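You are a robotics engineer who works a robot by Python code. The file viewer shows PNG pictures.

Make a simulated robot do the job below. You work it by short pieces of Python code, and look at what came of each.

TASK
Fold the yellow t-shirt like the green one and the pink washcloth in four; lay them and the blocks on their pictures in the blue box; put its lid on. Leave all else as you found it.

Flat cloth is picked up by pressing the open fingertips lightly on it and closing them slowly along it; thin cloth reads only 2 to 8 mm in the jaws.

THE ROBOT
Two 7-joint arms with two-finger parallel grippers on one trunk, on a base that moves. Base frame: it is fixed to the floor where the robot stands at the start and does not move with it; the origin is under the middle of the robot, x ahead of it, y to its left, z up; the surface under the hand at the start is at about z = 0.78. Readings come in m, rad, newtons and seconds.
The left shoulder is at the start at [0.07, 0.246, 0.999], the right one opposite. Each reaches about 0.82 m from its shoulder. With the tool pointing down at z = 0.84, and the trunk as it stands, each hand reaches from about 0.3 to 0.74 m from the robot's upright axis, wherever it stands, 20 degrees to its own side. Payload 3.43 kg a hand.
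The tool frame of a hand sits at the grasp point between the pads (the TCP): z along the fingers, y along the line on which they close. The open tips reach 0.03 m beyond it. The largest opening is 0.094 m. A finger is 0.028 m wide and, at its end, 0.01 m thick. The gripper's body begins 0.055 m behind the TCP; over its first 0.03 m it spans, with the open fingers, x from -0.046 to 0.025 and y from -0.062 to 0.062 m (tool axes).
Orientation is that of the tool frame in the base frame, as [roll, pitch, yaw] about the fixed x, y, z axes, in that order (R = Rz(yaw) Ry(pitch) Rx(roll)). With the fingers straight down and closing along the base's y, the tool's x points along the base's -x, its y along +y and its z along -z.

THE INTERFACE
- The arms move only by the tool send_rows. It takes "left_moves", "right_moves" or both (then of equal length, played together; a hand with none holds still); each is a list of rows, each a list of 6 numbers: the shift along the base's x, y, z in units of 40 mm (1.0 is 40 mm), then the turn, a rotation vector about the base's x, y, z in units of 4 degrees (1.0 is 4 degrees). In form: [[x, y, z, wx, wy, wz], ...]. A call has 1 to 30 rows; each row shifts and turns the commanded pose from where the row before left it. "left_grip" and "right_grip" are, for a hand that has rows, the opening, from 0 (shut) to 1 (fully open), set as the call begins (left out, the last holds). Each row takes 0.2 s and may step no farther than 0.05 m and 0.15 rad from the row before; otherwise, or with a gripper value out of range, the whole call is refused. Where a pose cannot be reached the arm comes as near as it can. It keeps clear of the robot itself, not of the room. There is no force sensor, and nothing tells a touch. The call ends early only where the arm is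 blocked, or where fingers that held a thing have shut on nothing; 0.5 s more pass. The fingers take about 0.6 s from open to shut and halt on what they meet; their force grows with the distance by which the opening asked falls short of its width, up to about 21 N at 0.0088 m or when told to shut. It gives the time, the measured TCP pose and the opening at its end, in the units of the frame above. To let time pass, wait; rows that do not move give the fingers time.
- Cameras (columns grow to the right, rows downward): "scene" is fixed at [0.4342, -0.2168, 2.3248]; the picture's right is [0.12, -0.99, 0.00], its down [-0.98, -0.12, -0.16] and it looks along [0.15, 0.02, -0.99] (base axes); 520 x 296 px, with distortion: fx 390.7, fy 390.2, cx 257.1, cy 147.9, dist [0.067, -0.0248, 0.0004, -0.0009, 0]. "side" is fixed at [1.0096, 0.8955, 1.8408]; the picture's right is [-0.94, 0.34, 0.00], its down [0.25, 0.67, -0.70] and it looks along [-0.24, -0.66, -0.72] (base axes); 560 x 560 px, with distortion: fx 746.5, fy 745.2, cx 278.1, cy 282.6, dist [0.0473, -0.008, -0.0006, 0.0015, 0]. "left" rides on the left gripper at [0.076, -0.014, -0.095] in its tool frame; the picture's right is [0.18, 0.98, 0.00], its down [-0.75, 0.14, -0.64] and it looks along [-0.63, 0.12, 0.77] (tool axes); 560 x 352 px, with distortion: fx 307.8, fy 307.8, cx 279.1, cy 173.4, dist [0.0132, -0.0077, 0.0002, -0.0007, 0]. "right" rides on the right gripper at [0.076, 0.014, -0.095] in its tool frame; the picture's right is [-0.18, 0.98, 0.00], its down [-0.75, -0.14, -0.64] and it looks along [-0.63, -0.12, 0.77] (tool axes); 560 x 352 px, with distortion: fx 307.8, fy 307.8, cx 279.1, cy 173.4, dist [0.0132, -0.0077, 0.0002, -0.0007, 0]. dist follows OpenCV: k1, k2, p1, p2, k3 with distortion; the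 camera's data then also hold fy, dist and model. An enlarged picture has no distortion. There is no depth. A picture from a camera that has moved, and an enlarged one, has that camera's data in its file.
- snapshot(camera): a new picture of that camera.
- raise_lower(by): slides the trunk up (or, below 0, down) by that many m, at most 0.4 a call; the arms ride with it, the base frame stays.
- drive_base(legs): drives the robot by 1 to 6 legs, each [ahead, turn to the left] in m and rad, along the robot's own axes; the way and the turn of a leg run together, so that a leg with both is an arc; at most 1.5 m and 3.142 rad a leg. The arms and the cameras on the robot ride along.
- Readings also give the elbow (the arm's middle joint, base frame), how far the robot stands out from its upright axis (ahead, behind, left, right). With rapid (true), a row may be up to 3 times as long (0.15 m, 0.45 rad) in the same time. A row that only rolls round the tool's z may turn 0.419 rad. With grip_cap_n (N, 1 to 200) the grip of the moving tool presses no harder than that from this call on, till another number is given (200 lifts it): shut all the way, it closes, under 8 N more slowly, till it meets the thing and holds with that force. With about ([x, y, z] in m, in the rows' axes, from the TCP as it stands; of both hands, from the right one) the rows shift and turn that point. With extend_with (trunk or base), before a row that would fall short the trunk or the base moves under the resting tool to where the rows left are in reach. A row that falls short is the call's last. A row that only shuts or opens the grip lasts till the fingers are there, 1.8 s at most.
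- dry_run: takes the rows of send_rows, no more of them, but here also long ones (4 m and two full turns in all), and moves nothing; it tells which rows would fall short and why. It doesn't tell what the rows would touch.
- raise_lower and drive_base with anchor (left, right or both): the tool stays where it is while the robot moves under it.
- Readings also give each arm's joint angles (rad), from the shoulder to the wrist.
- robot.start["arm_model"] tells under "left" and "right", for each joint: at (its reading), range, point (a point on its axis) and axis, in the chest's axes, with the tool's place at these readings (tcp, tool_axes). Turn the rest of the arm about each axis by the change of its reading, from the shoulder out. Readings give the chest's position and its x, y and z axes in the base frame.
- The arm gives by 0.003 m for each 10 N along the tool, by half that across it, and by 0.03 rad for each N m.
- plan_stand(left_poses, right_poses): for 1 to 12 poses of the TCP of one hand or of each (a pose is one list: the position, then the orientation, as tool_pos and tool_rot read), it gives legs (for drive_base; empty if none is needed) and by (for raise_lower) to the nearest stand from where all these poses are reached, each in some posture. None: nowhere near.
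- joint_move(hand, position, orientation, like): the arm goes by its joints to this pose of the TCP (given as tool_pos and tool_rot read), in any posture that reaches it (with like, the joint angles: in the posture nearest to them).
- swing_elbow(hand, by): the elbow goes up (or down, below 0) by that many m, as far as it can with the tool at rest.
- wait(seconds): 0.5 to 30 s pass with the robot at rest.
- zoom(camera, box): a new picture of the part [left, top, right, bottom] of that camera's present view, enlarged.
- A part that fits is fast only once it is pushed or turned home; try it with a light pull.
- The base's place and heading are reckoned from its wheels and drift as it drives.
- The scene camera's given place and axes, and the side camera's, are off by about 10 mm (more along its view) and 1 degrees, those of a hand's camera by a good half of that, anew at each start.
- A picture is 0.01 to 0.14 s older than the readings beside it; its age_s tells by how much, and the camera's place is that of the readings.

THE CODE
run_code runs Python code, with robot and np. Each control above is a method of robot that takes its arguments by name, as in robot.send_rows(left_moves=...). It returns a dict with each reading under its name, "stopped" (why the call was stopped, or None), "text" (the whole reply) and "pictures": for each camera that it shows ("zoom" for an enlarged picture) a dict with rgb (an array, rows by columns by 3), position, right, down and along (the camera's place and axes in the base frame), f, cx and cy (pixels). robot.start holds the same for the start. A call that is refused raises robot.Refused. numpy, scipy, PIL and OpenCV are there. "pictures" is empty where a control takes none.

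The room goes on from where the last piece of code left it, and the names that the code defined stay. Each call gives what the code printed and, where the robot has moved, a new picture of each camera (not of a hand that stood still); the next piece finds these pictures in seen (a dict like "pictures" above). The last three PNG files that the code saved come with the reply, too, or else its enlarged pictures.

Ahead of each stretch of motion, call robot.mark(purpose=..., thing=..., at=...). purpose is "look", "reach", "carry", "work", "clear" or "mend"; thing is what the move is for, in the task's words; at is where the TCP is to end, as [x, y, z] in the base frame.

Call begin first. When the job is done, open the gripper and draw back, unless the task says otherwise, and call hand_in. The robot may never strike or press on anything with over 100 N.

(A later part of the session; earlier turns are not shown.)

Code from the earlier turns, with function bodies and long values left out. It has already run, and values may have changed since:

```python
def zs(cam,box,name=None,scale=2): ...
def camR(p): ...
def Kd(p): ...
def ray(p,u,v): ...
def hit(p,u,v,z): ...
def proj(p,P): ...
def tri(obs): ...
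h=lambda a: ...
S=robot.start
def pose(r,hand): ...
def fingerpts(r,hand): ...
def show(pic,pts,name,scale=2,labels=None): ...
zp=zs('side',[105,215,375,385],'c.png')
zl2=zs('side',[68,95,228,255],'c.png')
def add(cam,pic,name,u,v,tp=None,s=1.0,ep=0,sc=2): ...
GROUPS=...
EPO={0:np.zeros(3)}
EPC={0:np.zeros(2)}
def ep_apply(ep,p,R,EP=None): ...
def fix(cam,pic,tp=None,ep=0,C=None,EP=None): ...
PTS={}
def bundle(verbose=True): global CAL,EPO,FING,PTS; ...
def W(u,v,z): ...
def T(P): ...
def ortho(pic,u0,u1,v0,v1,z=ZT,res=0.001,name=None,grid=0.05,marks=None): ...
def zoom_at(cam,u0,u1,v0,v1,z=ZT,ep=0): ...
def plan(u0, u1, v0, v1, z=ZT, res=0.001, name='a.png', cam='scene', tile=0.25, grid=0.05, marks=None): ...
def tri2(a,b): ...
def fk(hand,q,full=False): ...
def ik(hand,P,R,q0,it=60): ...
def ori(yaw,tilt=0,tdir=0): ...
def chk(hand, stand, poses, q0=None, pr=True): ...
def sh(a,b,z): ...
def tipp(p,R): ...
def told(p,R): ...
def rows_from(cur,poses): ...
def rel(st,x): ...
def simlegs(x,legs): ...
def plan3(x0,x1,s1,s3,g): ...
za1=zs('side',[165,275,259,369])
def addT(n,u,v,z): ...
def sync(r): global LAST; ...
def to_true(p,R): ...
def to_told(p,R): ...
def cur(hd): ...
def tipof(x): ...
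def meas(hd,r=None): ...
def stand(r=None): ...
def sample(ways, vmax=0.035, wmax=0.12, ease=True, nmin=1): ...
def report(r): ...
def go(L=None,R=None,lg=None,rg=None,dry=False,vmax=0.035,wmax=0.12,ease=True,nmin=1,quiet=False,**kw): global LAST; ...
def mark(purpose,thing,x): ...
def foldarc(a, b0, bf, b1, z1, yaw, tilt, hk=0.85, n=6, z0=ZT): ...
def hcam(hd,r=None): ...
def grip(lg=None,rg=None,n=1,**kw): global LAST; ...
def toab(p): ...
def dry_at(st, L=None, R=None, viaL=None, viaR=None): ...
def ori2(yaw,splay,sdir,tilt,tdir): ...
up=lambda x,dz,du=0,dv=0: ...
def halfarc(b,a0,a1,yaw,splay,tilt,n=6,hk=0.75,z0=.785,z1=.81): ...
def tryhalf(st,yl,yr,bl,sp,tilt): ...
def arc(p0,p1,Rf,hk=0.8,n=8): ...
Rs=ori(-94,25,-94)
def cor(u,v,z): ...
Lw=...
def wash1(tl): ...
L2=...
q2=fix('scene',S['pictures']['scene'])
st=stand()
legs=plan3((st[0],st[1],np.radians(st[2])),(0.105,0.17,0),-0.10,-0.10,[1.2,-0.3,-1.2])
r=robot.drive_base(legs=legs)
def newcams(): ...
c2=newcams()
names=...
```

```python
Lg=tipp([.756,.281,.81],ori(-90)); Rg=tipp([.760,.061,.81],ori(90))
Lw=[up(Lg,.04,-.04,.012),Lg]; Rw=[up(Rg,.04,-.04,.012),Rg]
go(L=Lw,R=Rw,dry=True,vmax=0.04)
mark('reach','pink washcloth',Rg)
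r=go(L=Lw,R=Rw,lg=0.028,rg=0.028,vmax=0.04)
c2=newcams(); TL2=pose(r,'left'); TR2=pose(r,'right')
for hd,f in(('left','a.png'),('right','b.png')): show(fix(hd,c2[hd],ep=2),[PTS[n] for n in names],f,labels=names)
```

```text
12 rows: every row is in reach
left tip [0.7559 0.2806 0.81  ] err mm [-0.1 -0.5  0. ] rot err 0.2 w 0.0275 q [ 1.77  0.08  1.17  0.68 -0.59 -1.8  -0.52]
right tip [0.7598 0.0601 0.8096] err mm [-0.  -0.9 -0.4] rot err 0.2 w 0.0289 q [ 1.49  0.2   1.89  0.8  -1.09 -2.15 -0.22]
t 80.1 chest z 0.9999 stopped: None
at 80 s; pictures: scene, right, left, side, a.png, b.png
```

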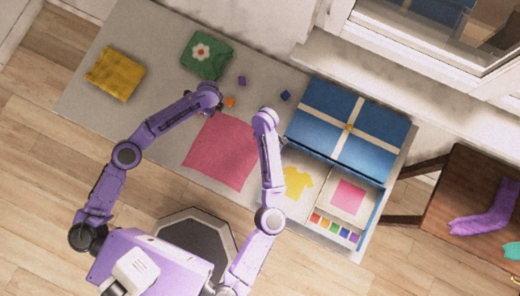

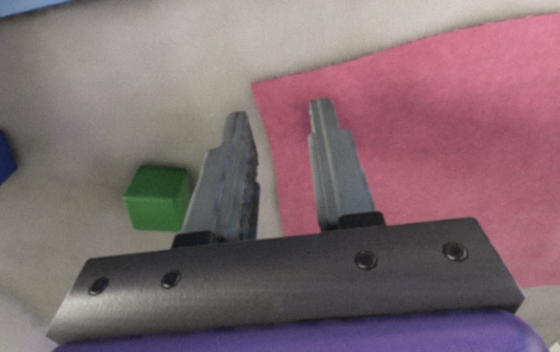

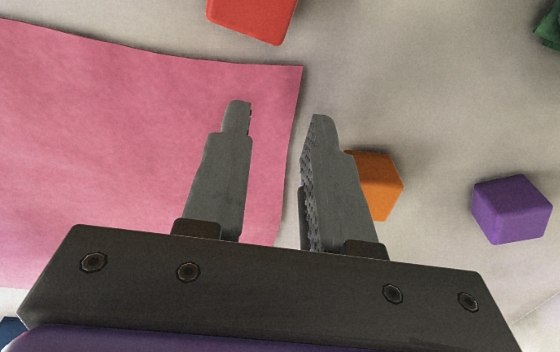

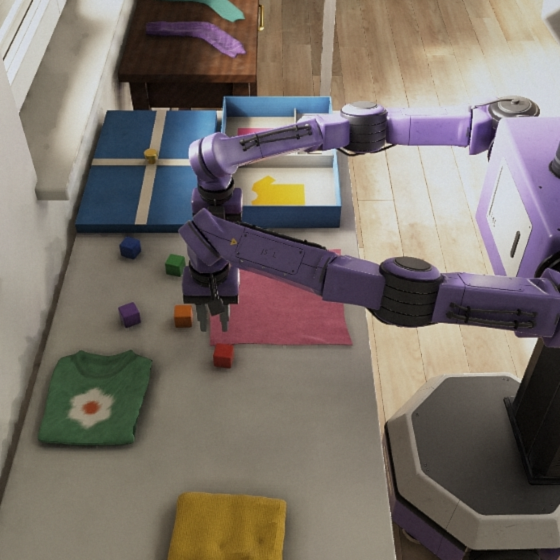

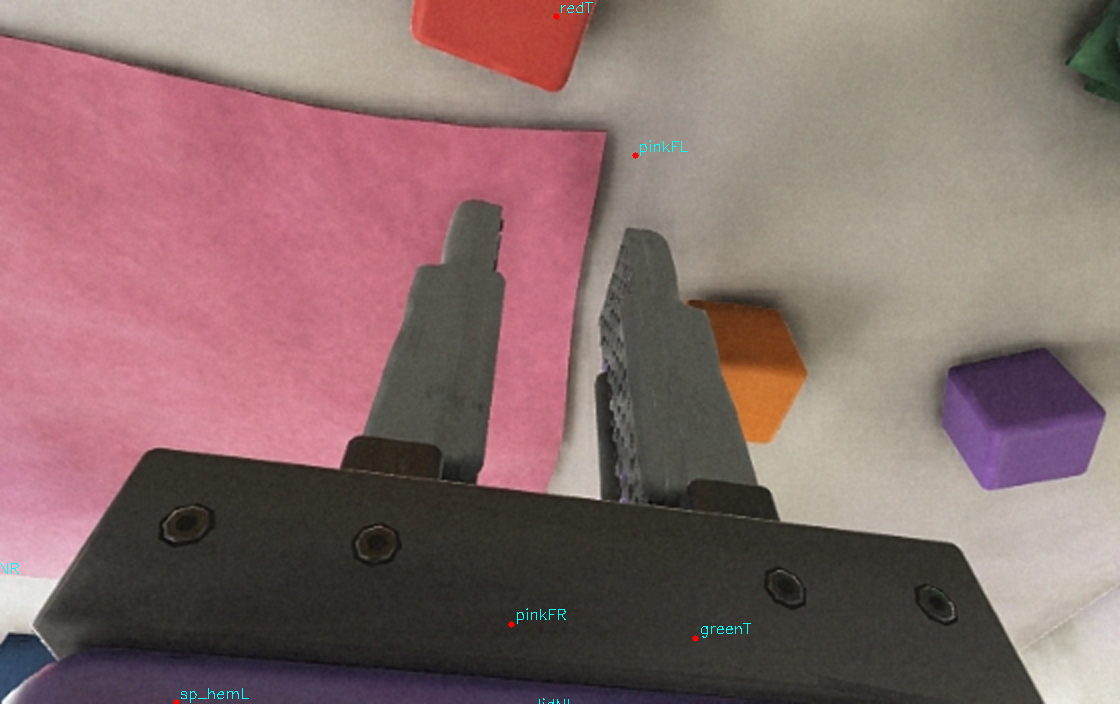

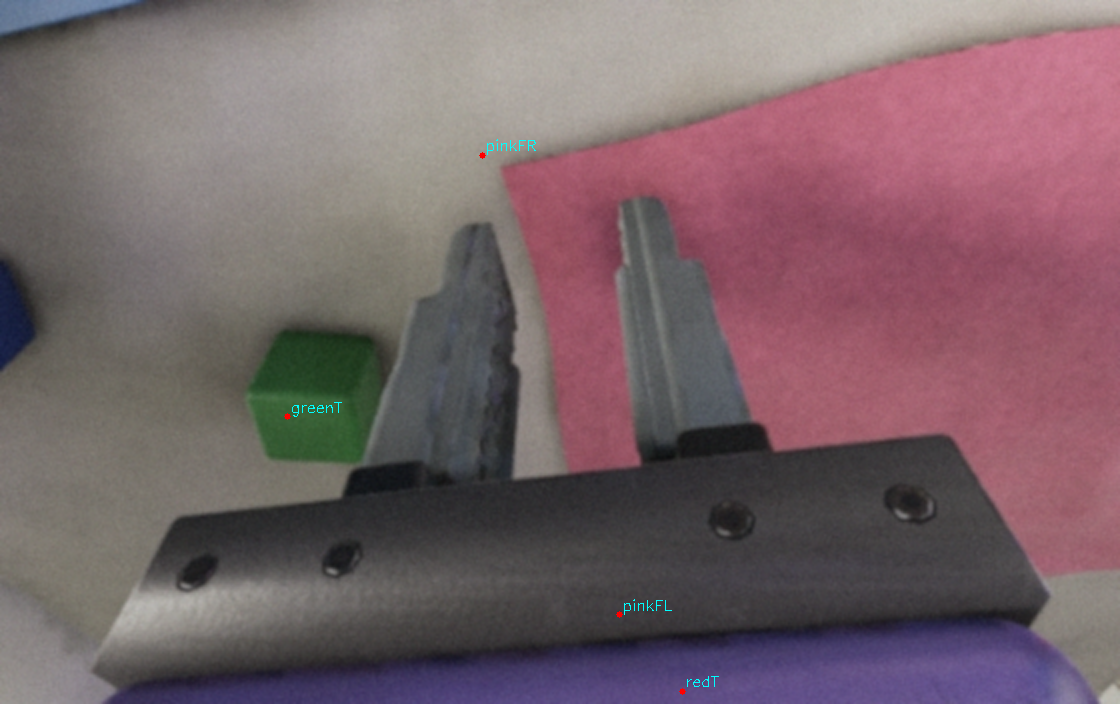

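```python
addT('purpleT',.930,.2344,.812); add('side',zp,'purpleT',94,598,s=1.5); addT('orangeT',.828,.2384,.812); add('side',za1,'orangeT',212,424,s=2); addT('blueT',.952,.0488,.812); add('side',zl2,'blueT',430,1031,s=2)
GROUPS[-1]=(['redT','greenT','purpleT','orangeT','blueT'],0.0003)
add('left',c2['left'],'pinkFL',607,131,None,0.8,2); add('left',c2['left'],'purpleT',1043,451,None,1.0,2)
add('right',c2['right'],'pinkFR',500,167,None,0.8,2); add('right',c2['right'],'greenT',309,431,None,1.0,2)
bundle()
for n in ['pinkFL','pinkFR','pinkNL','pinkNR','redT','orangeT','greenT','blueT','purpleT','boxFL','boxFR','sp_hemL']: print(n,T(PTS[n]).round(4))
print(stand(),tipof(cur('left')),tipof(cur('right')))
```

```text
rms 0.4170089383366407
scene [-2.6 -5.8 -8.9] [ 0.32 -0.22 -0.54]
side [ 3.8  2.7 -6.4] [ 0.3  -0.35 -0.7 ]
left [ 1.  -2.6 -5.7] [-0.49  0.24 -0.14]
right [-1.9 -0.1 -9.2] [-0.36 -0.2  -0.21]
[0.0133 0.0301 0.0009 0.0093] {0: array([0., 0., 0.]), 1: array([-0.008 , -0.0039, -0.0127]), 2: array([ 0.0073, -0.0032, -0.0311])}
pinkFL [0.7749 0.3017 0.7828]
pinkFR [0.78   0.0416 0.7821]
pinkNL [0.5125 0.2986 0.7827]
pinkNR [0.5184 0.0404 0.7828]
redT [0.7475 0.3352 0.8103]
orangeT [0.8281 0.239  0.8103]
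greenT [0.856  0.102  0.8103]
blueT [0.9528 0.0496 0.8103]
purpleT [0.9302 0.2352 0.8102]
boxFL [ 0.7813 -0.0295  0.8419]
boxFR [ 0.7816 -0.4546  0.842 ]
sp_hemL [ 0.5889 -0.0946  0.7838]
(np.float64(0.10840299147052367), np.float64(0.16290277878749118), np.float64(1.6747292778626317), 0.9999) [0.76386531 0.27685012 0.81      ] [0.76422056 0.05681405 0.81      ]
at 80 s; pictures: none, as the robot has not moved
```

```python
Lg=tipp([.7565,.283,.780],ori(-90)); Rg=tipp([.760,.060,.780],ori(90))
mark('reach','pink washcloth',Rg)
r=go(L=[up(Lg,.012),Lg],R=[up(Rg,.012),Rg],vmax=0.011)
```

```text
left tip [0.756  0.2828 0.7817] err mm [-0.6 -0.2  1.7] rot err 0.3 w 0.0275 q [ 1.75  0.14  1.13  0.79 -0.63 -1.7  -0.5 ]
right tip [0.7603 0.06   0.7828] err mm [0.3 0.1 2.8] rot err 0.2 w 0.0262 q [ 1.45  0.22  1.86  0.84 -1.13 -2.07 -0.25]
t 81.8 chest z 1.0 stopped: None
at 82 s; pictures: scene, right, left, side
```

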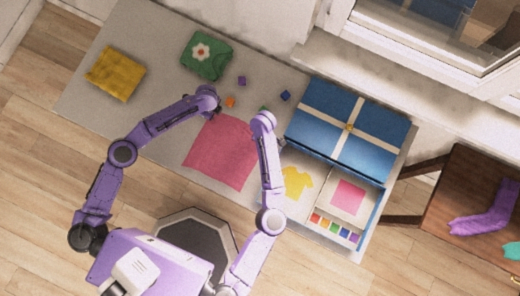

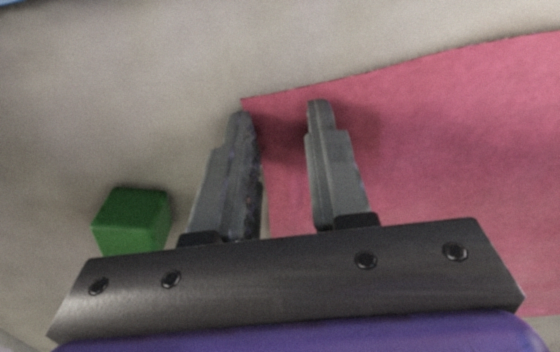

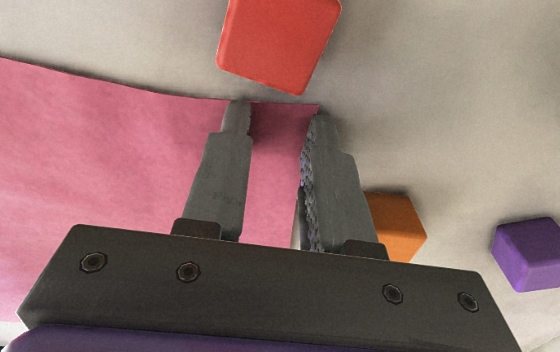

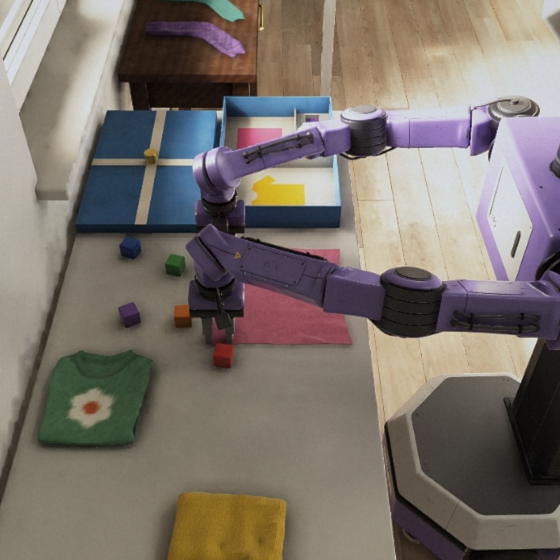

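```python
r=grip(0,0,grip_cap_n=7.5)
o=plan(0.47,0.85,0.0,0.38,z=0.7825,res=0.0004,name='a.png',tile=0.2)
zs('right',[170,40,400,230],'b.png'); zs('left',[150,40,400,240],'c.png');
```

```text
left tip [0.7557 0.2831 0.7818] err mm [-0.9  0.1  1.8] rot err 0.3 w 0.0 q [ 1.76  0.14  1.13  0.79 -0.63 -1.7  -0.5 ]
right tip [0.7599 0.0605 0.7828] err mm [-0.1  0.5  2.8] rot err 0.1 w 0.0024 q [ 1.45  0.22  1.85  0.84 -1.13 -2.07 -0.26]
t 87.0 chest z 0.9999 stopped: None
at 87 s; pictures: scene, right, left, side, a.png, b.png, c.png
```

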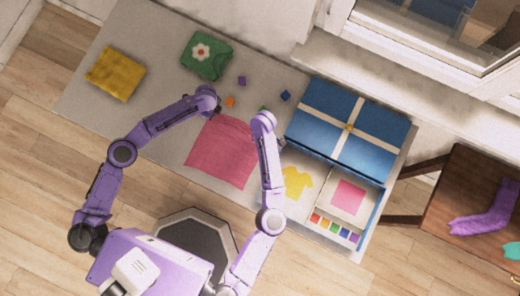

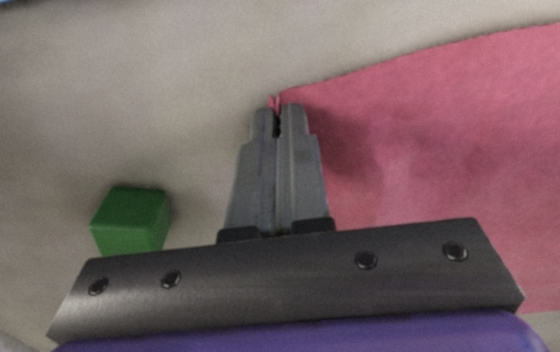

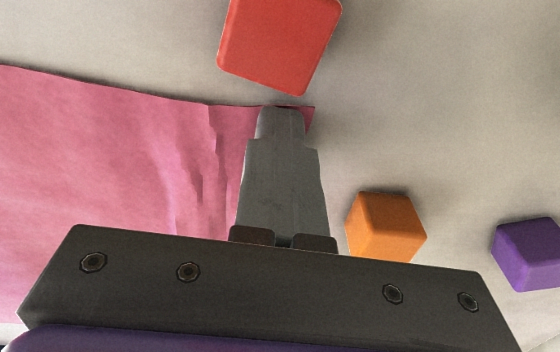

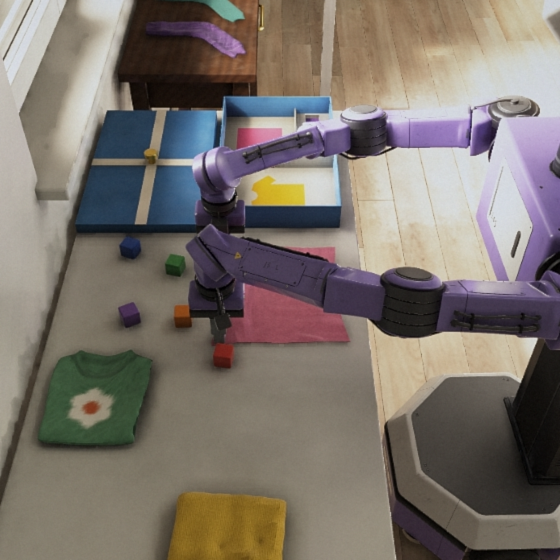

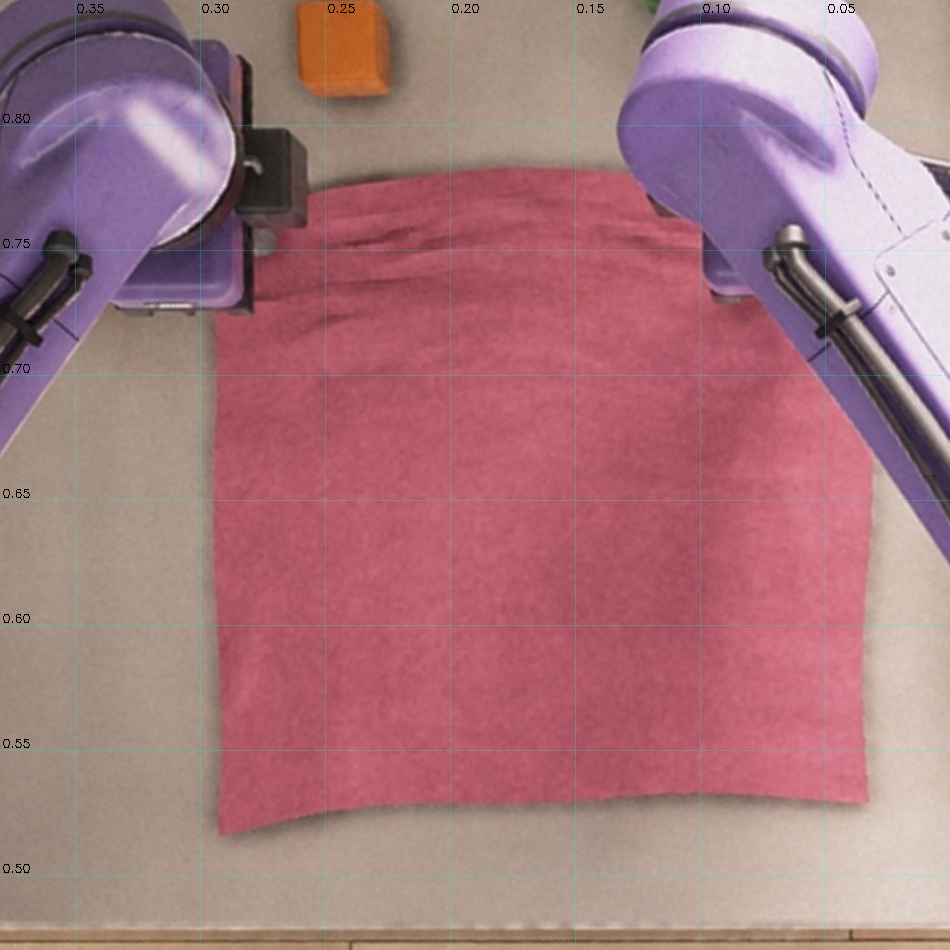

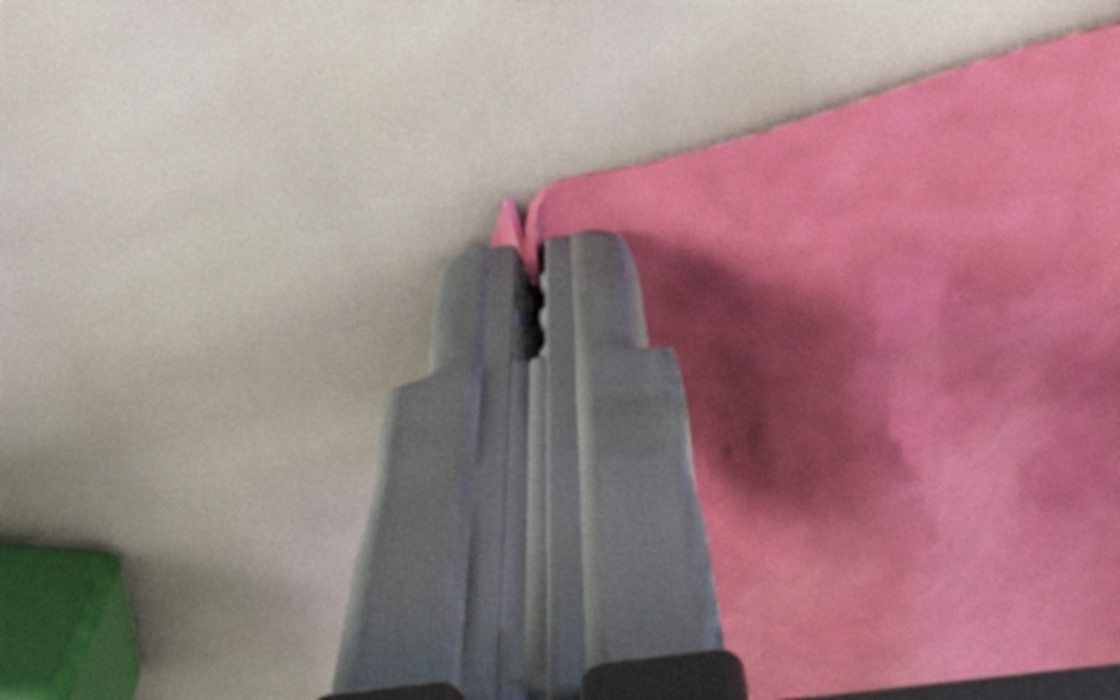

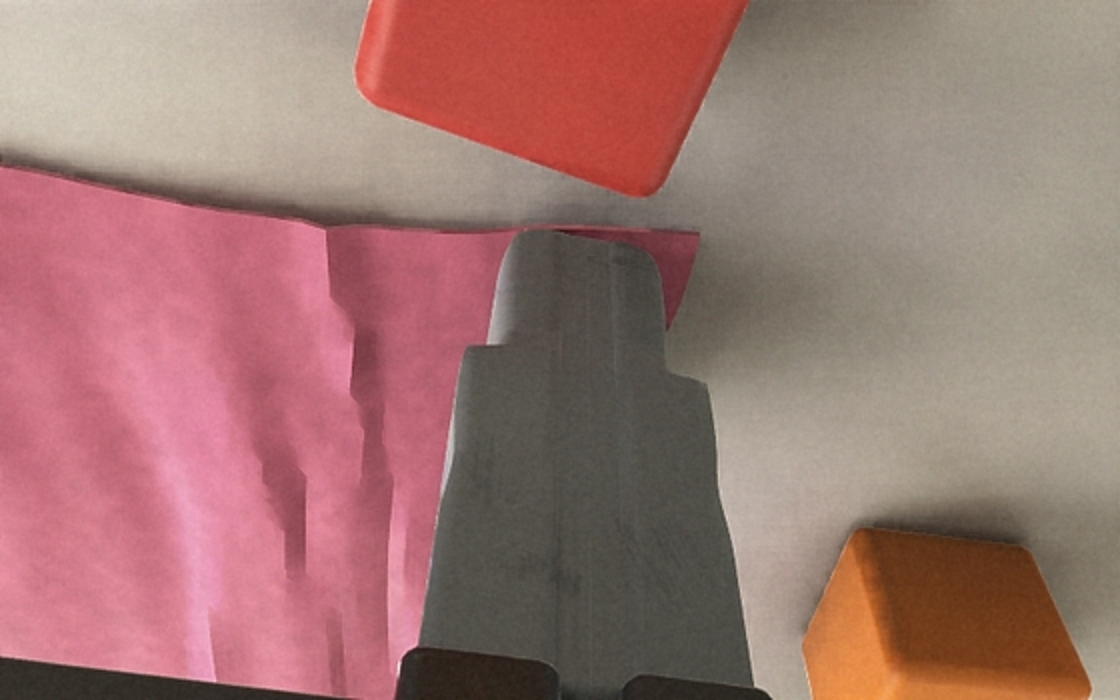

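```python
pL=hcam('left'); print(T(hit(pL,314,106,.7825)).round(4))
Lg=tipp([.750,.282,.7787],ori(-90))
mark('mend','pink washcloth',Lg)
r=go(L=[up(cur('left'),.012)],quiet=True)
r=go(L=[up(Lg,.013),up(Lg,.006),Lg],lg=0.036,vmax=0.005,grip_cap_n=200)
zs('left',[150,40,400,240],'c.png');
```

```text
[0.7714 0.3015 0.7825]
left tip [0.7499 0.2819 0.7816] err mm [-0.2 -0.2  2.9] rot err 0.3 w 0.0359 q [ 1.77  0.16  1.11  0.85 -0.63 -1.68 -0.49]
right tip [0.7598 0.0605 0.7828] err mm [-0.2  0.5  2.8] rot err 0.1 w 0.0024 q [ 1.45  0.22  1.85  0.84 -1.13 -2.07 -0.26]
t 89.8 chest z 1.0 stopped: None
at 90 s; pictures: scene, left, side, c.png
```

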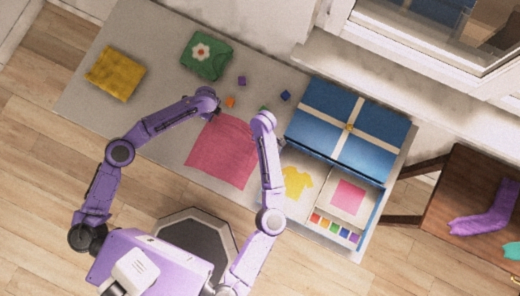

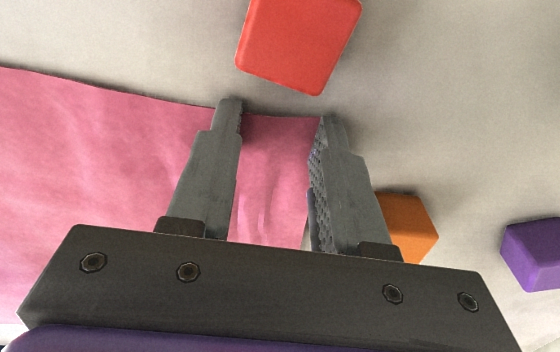

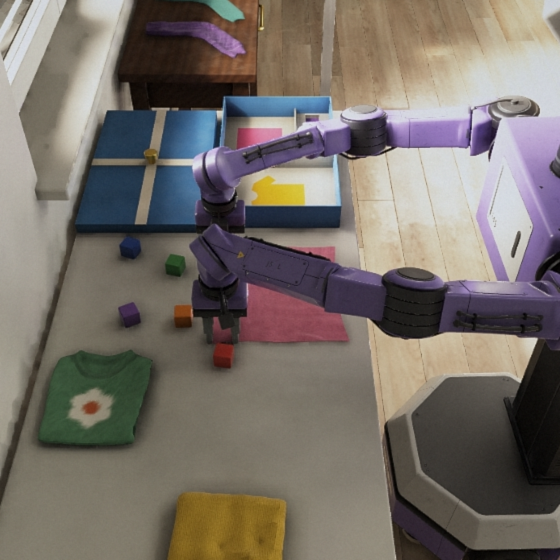

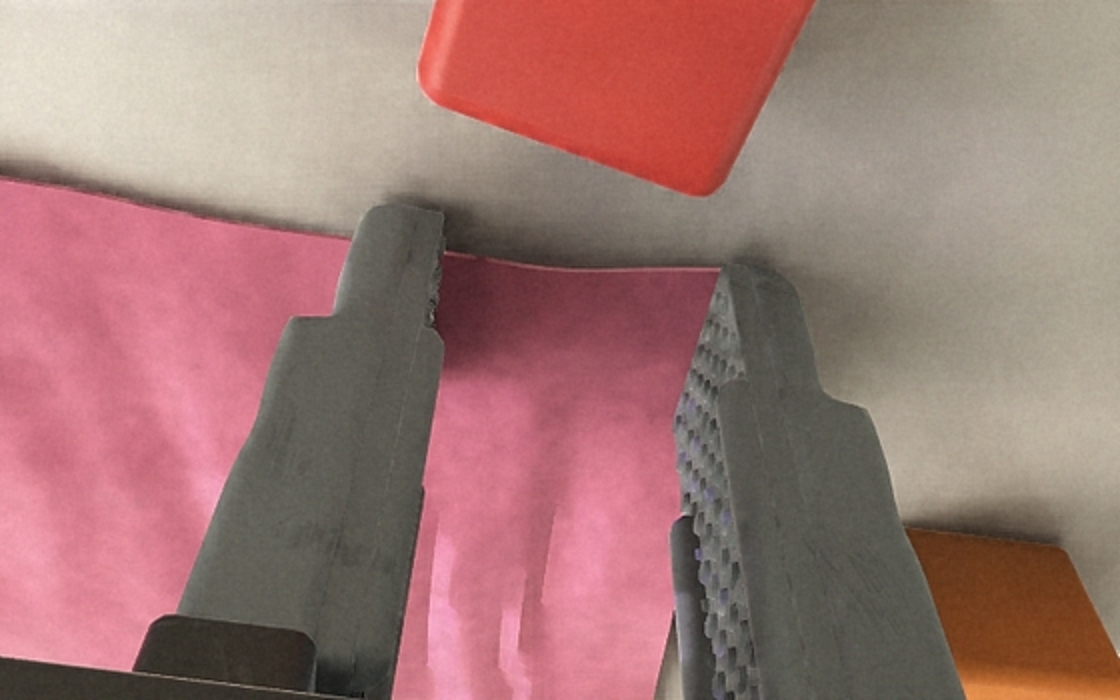

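```python
r=grip(lg=0,grip_cap_n=7.5)
o=plan(0.47,0.85,0.0,0.38,z=0.7825,res=0.0004,name='a.png',tile=0.2)
zs('left',[150,40,400,240],'c.png');
```

```text
left tip [0.7502 0.2815 0.7815] err mm [ 0.3 -0.5  2.8] rot err 0.1 w 0.0024 q [ 1.76  0.17  1.15  0.83 -0.65 -1.7  -0.48]
right tip [0.7598 0.0604 0.7828] err mm [-0.1  0.4  2.8] rot err 0.1 w 0.0024 q [ 1.45  0.22  1.85  0.84 -1.12 -2.07 -0.25]
t 92.4 chest z 0.9983 stopped: None
at 92 s; pictures: scene, left, side, a.png, c.png
```

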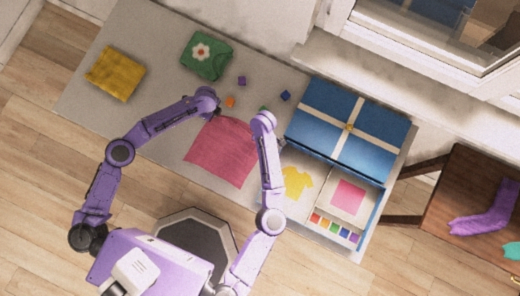

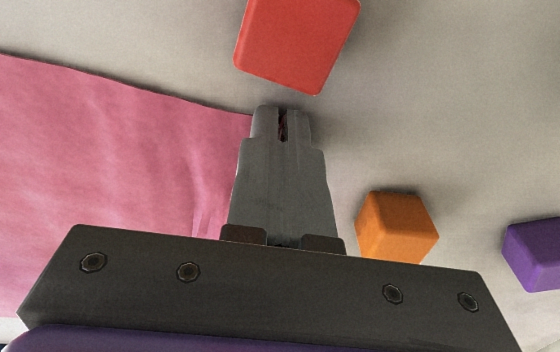

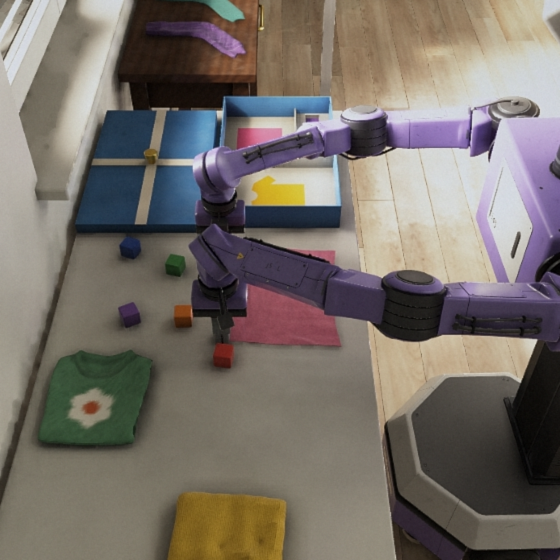

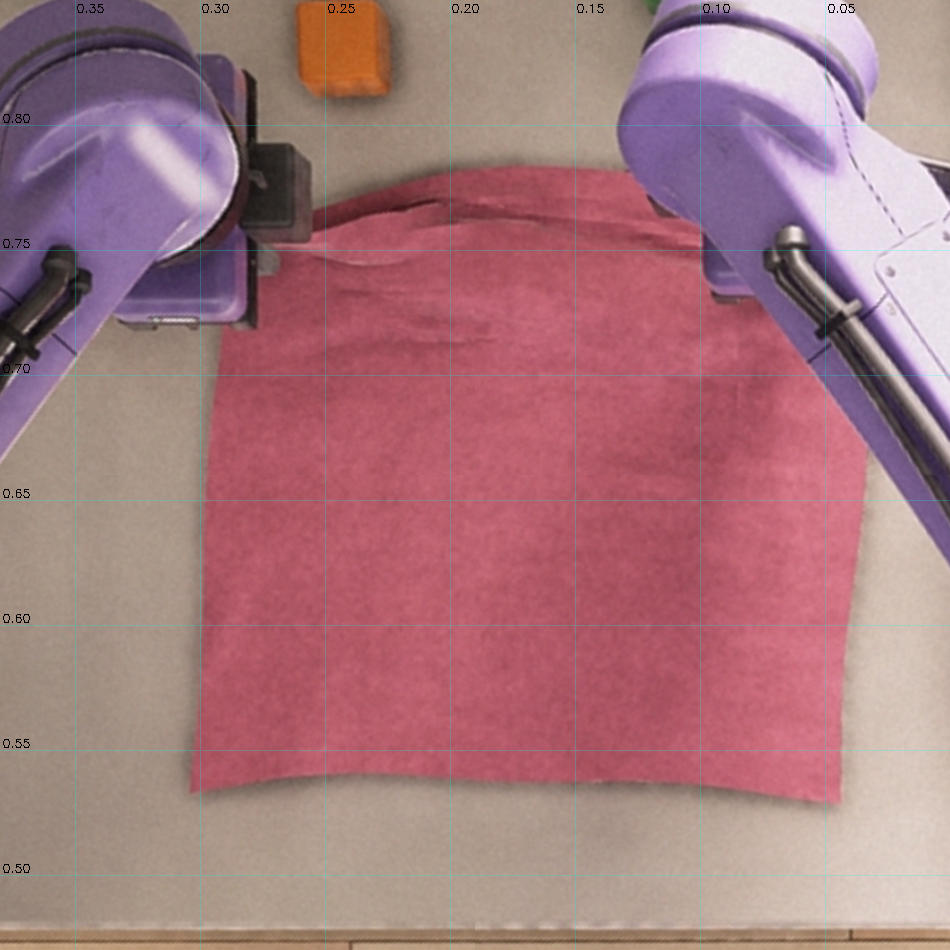

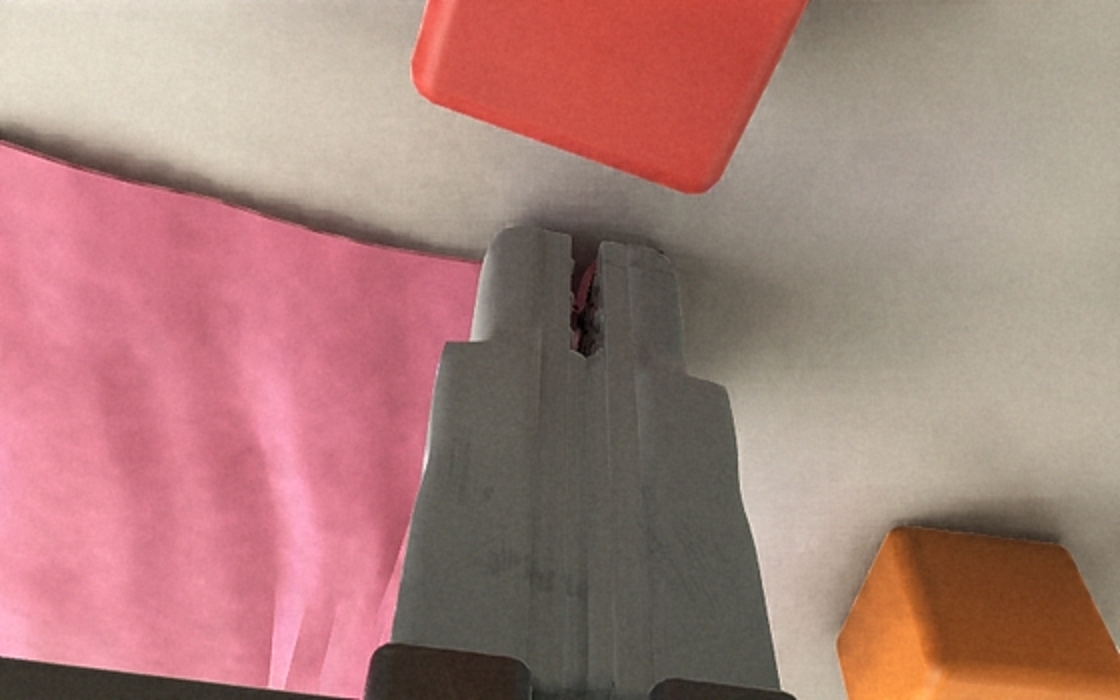

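```python
Lw=arc([.750,.282,.782],[.582,.296,.795],lambda f:ori(-90,40*f,0),hk=.82); Rw=arc([.760,.060,.783],[.564,.065,.795],lambda f:ori(90,40*f,0),hk=.78)
go(L=Lw+[up(Lw[-1],.014,-.035)],R=Rw+[up(Rw[-1],.014,-.035)],dry=True,vmax=0.022)
mark('work','pink washcloth',Rw[-1])
r=go(L=Lw,R=Rw,vmax=0.02,grip_cap_n=200)
o=plan(0.47,0.85,0.0,0.38,z=0.784,res=0.0004,name='a.png',tile=0.2)
zs('side',[225,225,375,375],'b.png');
```

```text
17 rows: every row is in reach
left tip [0.5815 0.2941 0.7952] err mm [-0.6 -1.7  0.2] rot err 0.5 w 0.0024 q [ 2.19  0.7   0.88  2.36 -1.84 -1.3   0.61]
right tip [0.5634 0.0664 0.7963] err mm [-0.7  1.2  1.3] rot err 0.5 w 0.0019 q [ 1.33  0.83  1.66  2.41 -1.79 -1.99  0.64]
t 96.2 chest z 0.9984 stopped: None
at 96 s; pictures: scene, right, left, side, a.png, b.png
```

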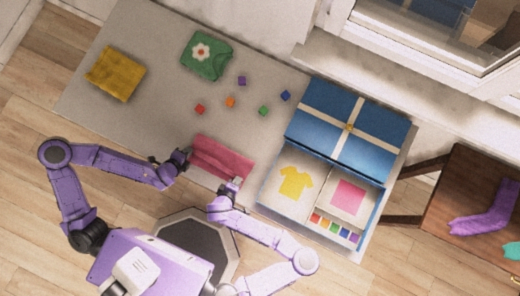

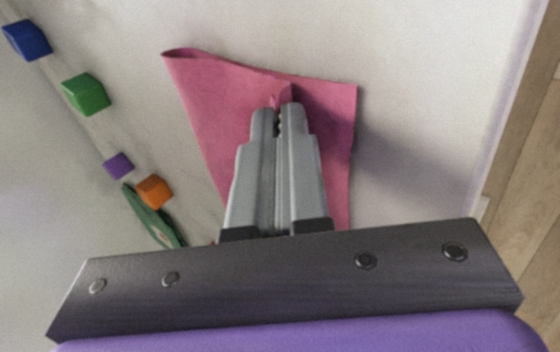

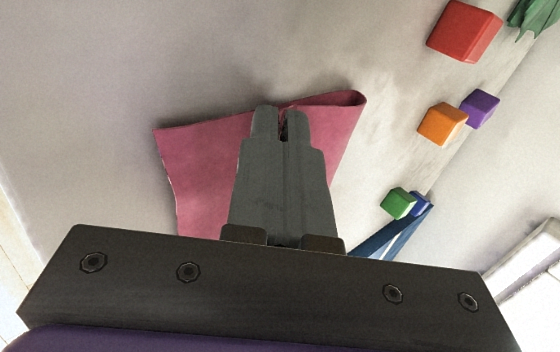

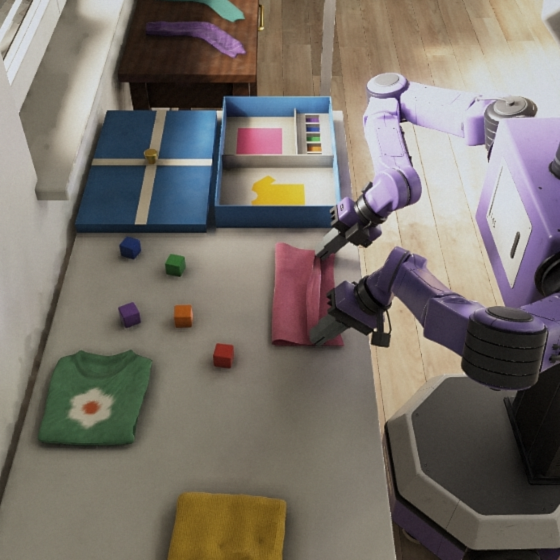

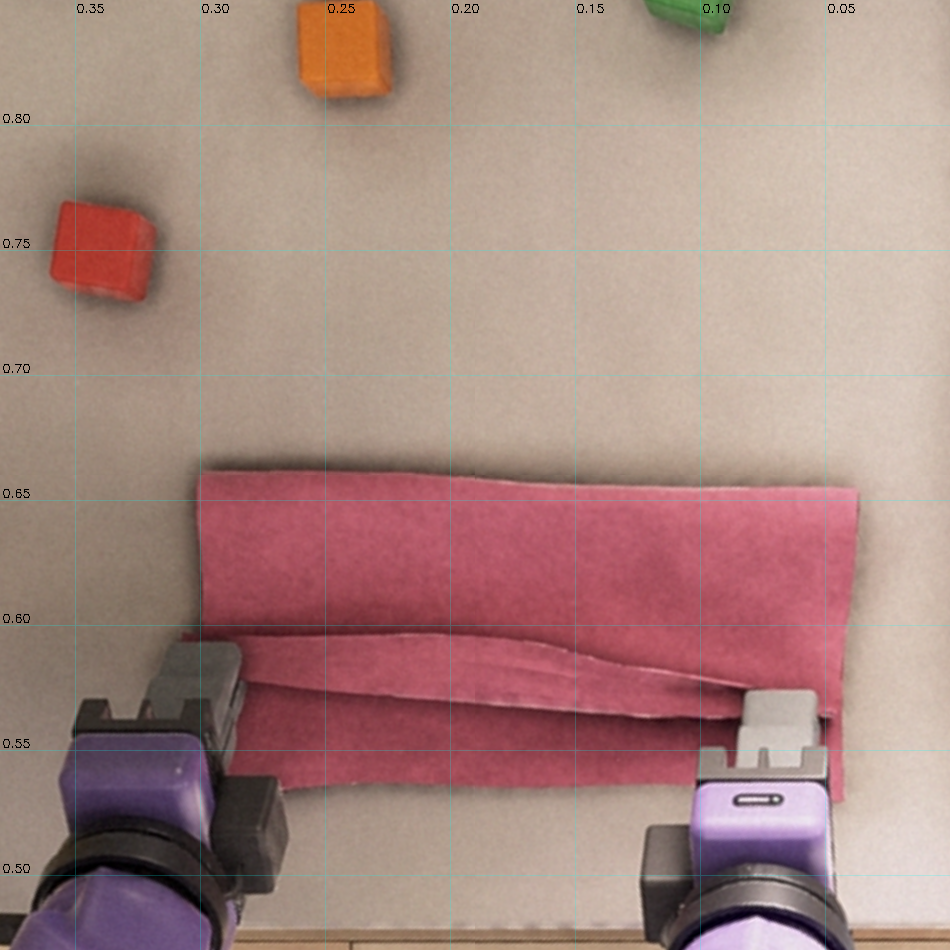

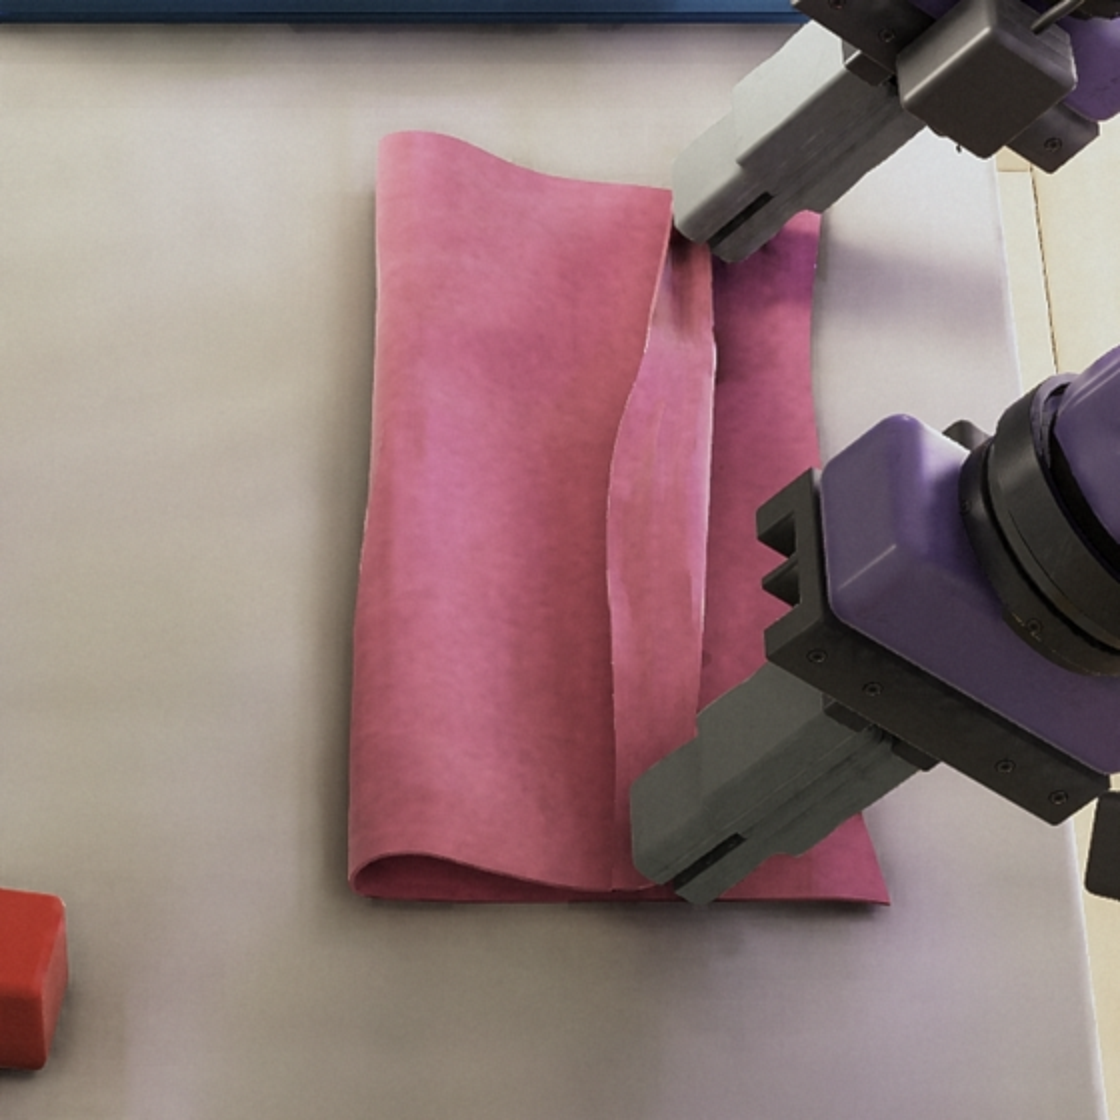

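```python
Lw=[up(cur('left'),.012,-.032),tipp([.54,.28,.845],ori(-70,15,0)),tipp([.565,.17,.86],ori(-20))]
Rw=[up(cur('right'),.012,-.032),tipp([.515,.045,.865],ori(85,18,0)),tipp([.46,-.13,.90],ori(60))]
go(L=Lw,R=Rw,dry=True,vmax=0.028)
mark('clear','pink washcloth',Rw[-1])
r=go(L=Lw,R=Rw,lg=0.02,rg=0.02,vmax=0.028)
o=plan(0.47,0.72,0.0,0.36,z=0.784,res=0.00035,name='a.png',tile=0.2)
zs('side',[225,225,375,375],'b.png');
```

```text
15 rows: every row is in reach
left tip [0.5653 0.1692 0.8602] err mm [ 0.3 -0.8  0.2] rot err 0.1 w 0.0194 q [ 2.29  0.18  1.01  1.64 -0.42 -1.44  1.15]
right tip [ 0.46   -0.1299  0.9   ] err mm [-0.   0.1 -0. ] rot err 0.1 w 0.02 q [ 1.8   1.48  1.76  2.32 -0.38 -2.36  0.75]
t 100.4 chest z 0.9976 stopped: None
at 100 s; pictures: scene, right, left, side, a.png, b.png
```

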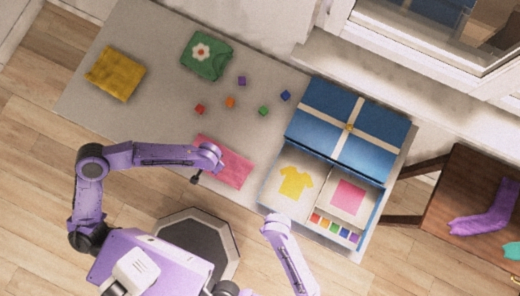

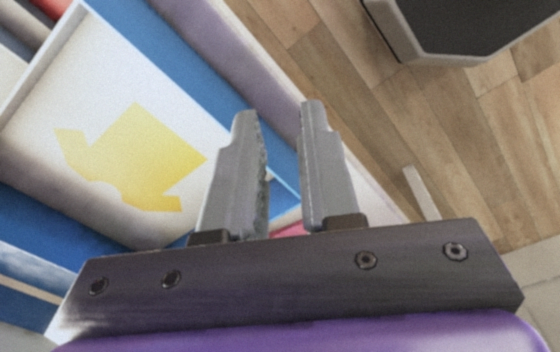

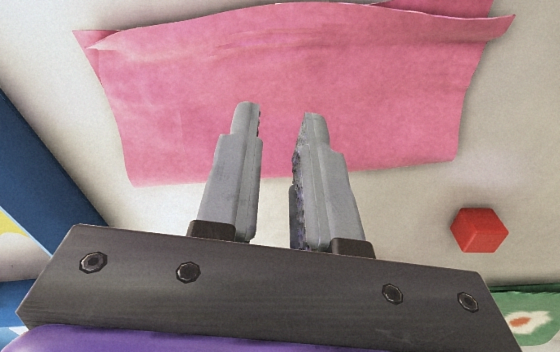

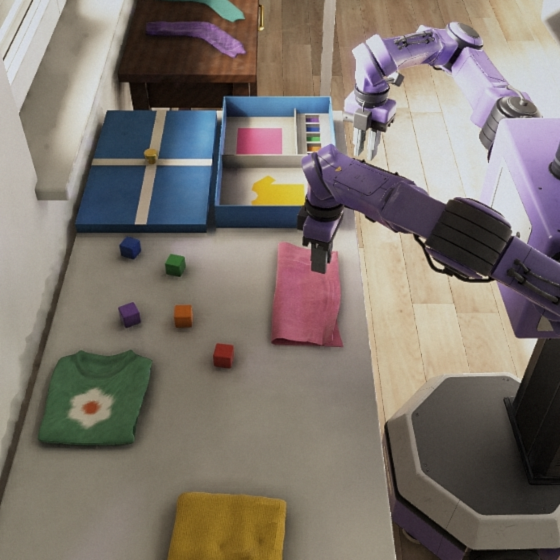

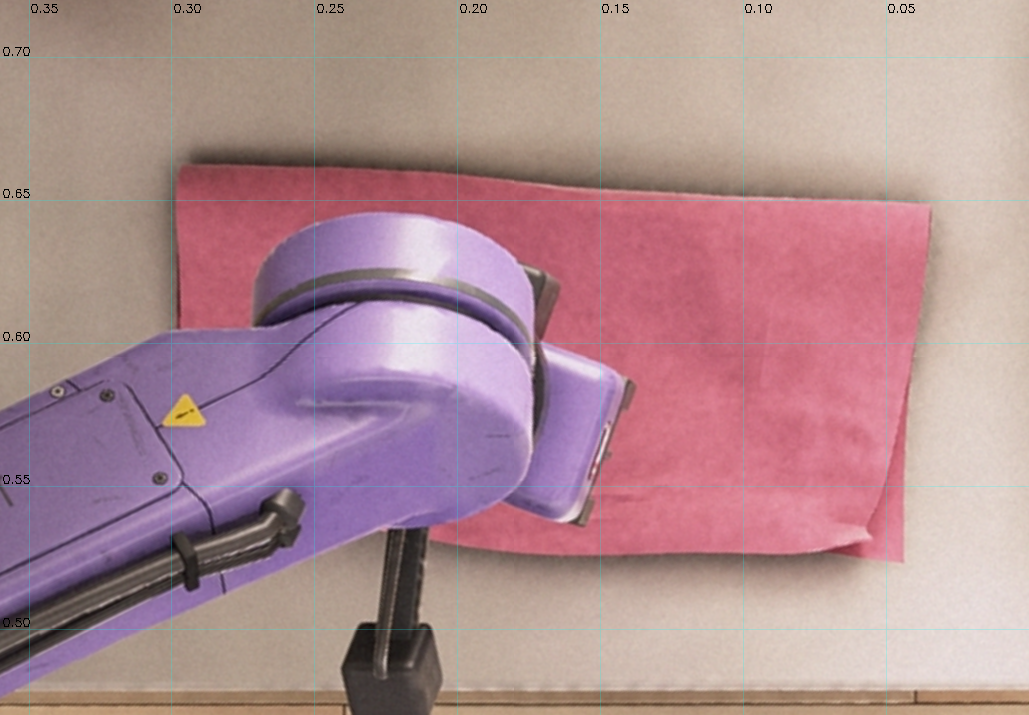

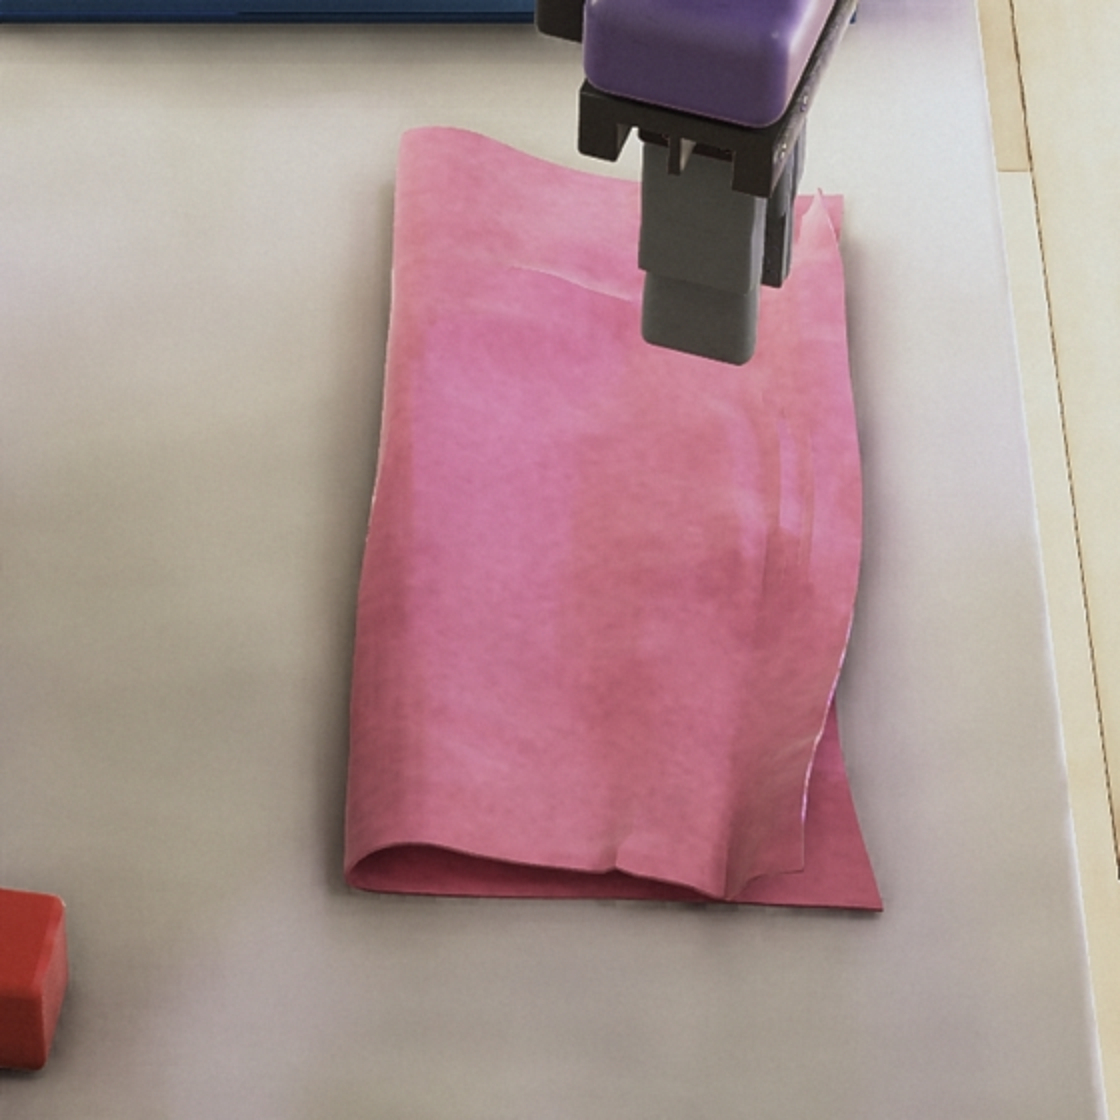

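```python
zA=zs('left',[380,0,560,113],'a.png'); zB=zs('side',[285,285,375,375],'b.png'); zC=zs('right',[200,150,400,276],'c.png')
sA=fix('left',zA,ep=2); sB=fix('side',zB)
```

```text
at 100 s; pictures: a.png, b.png, c.png
```

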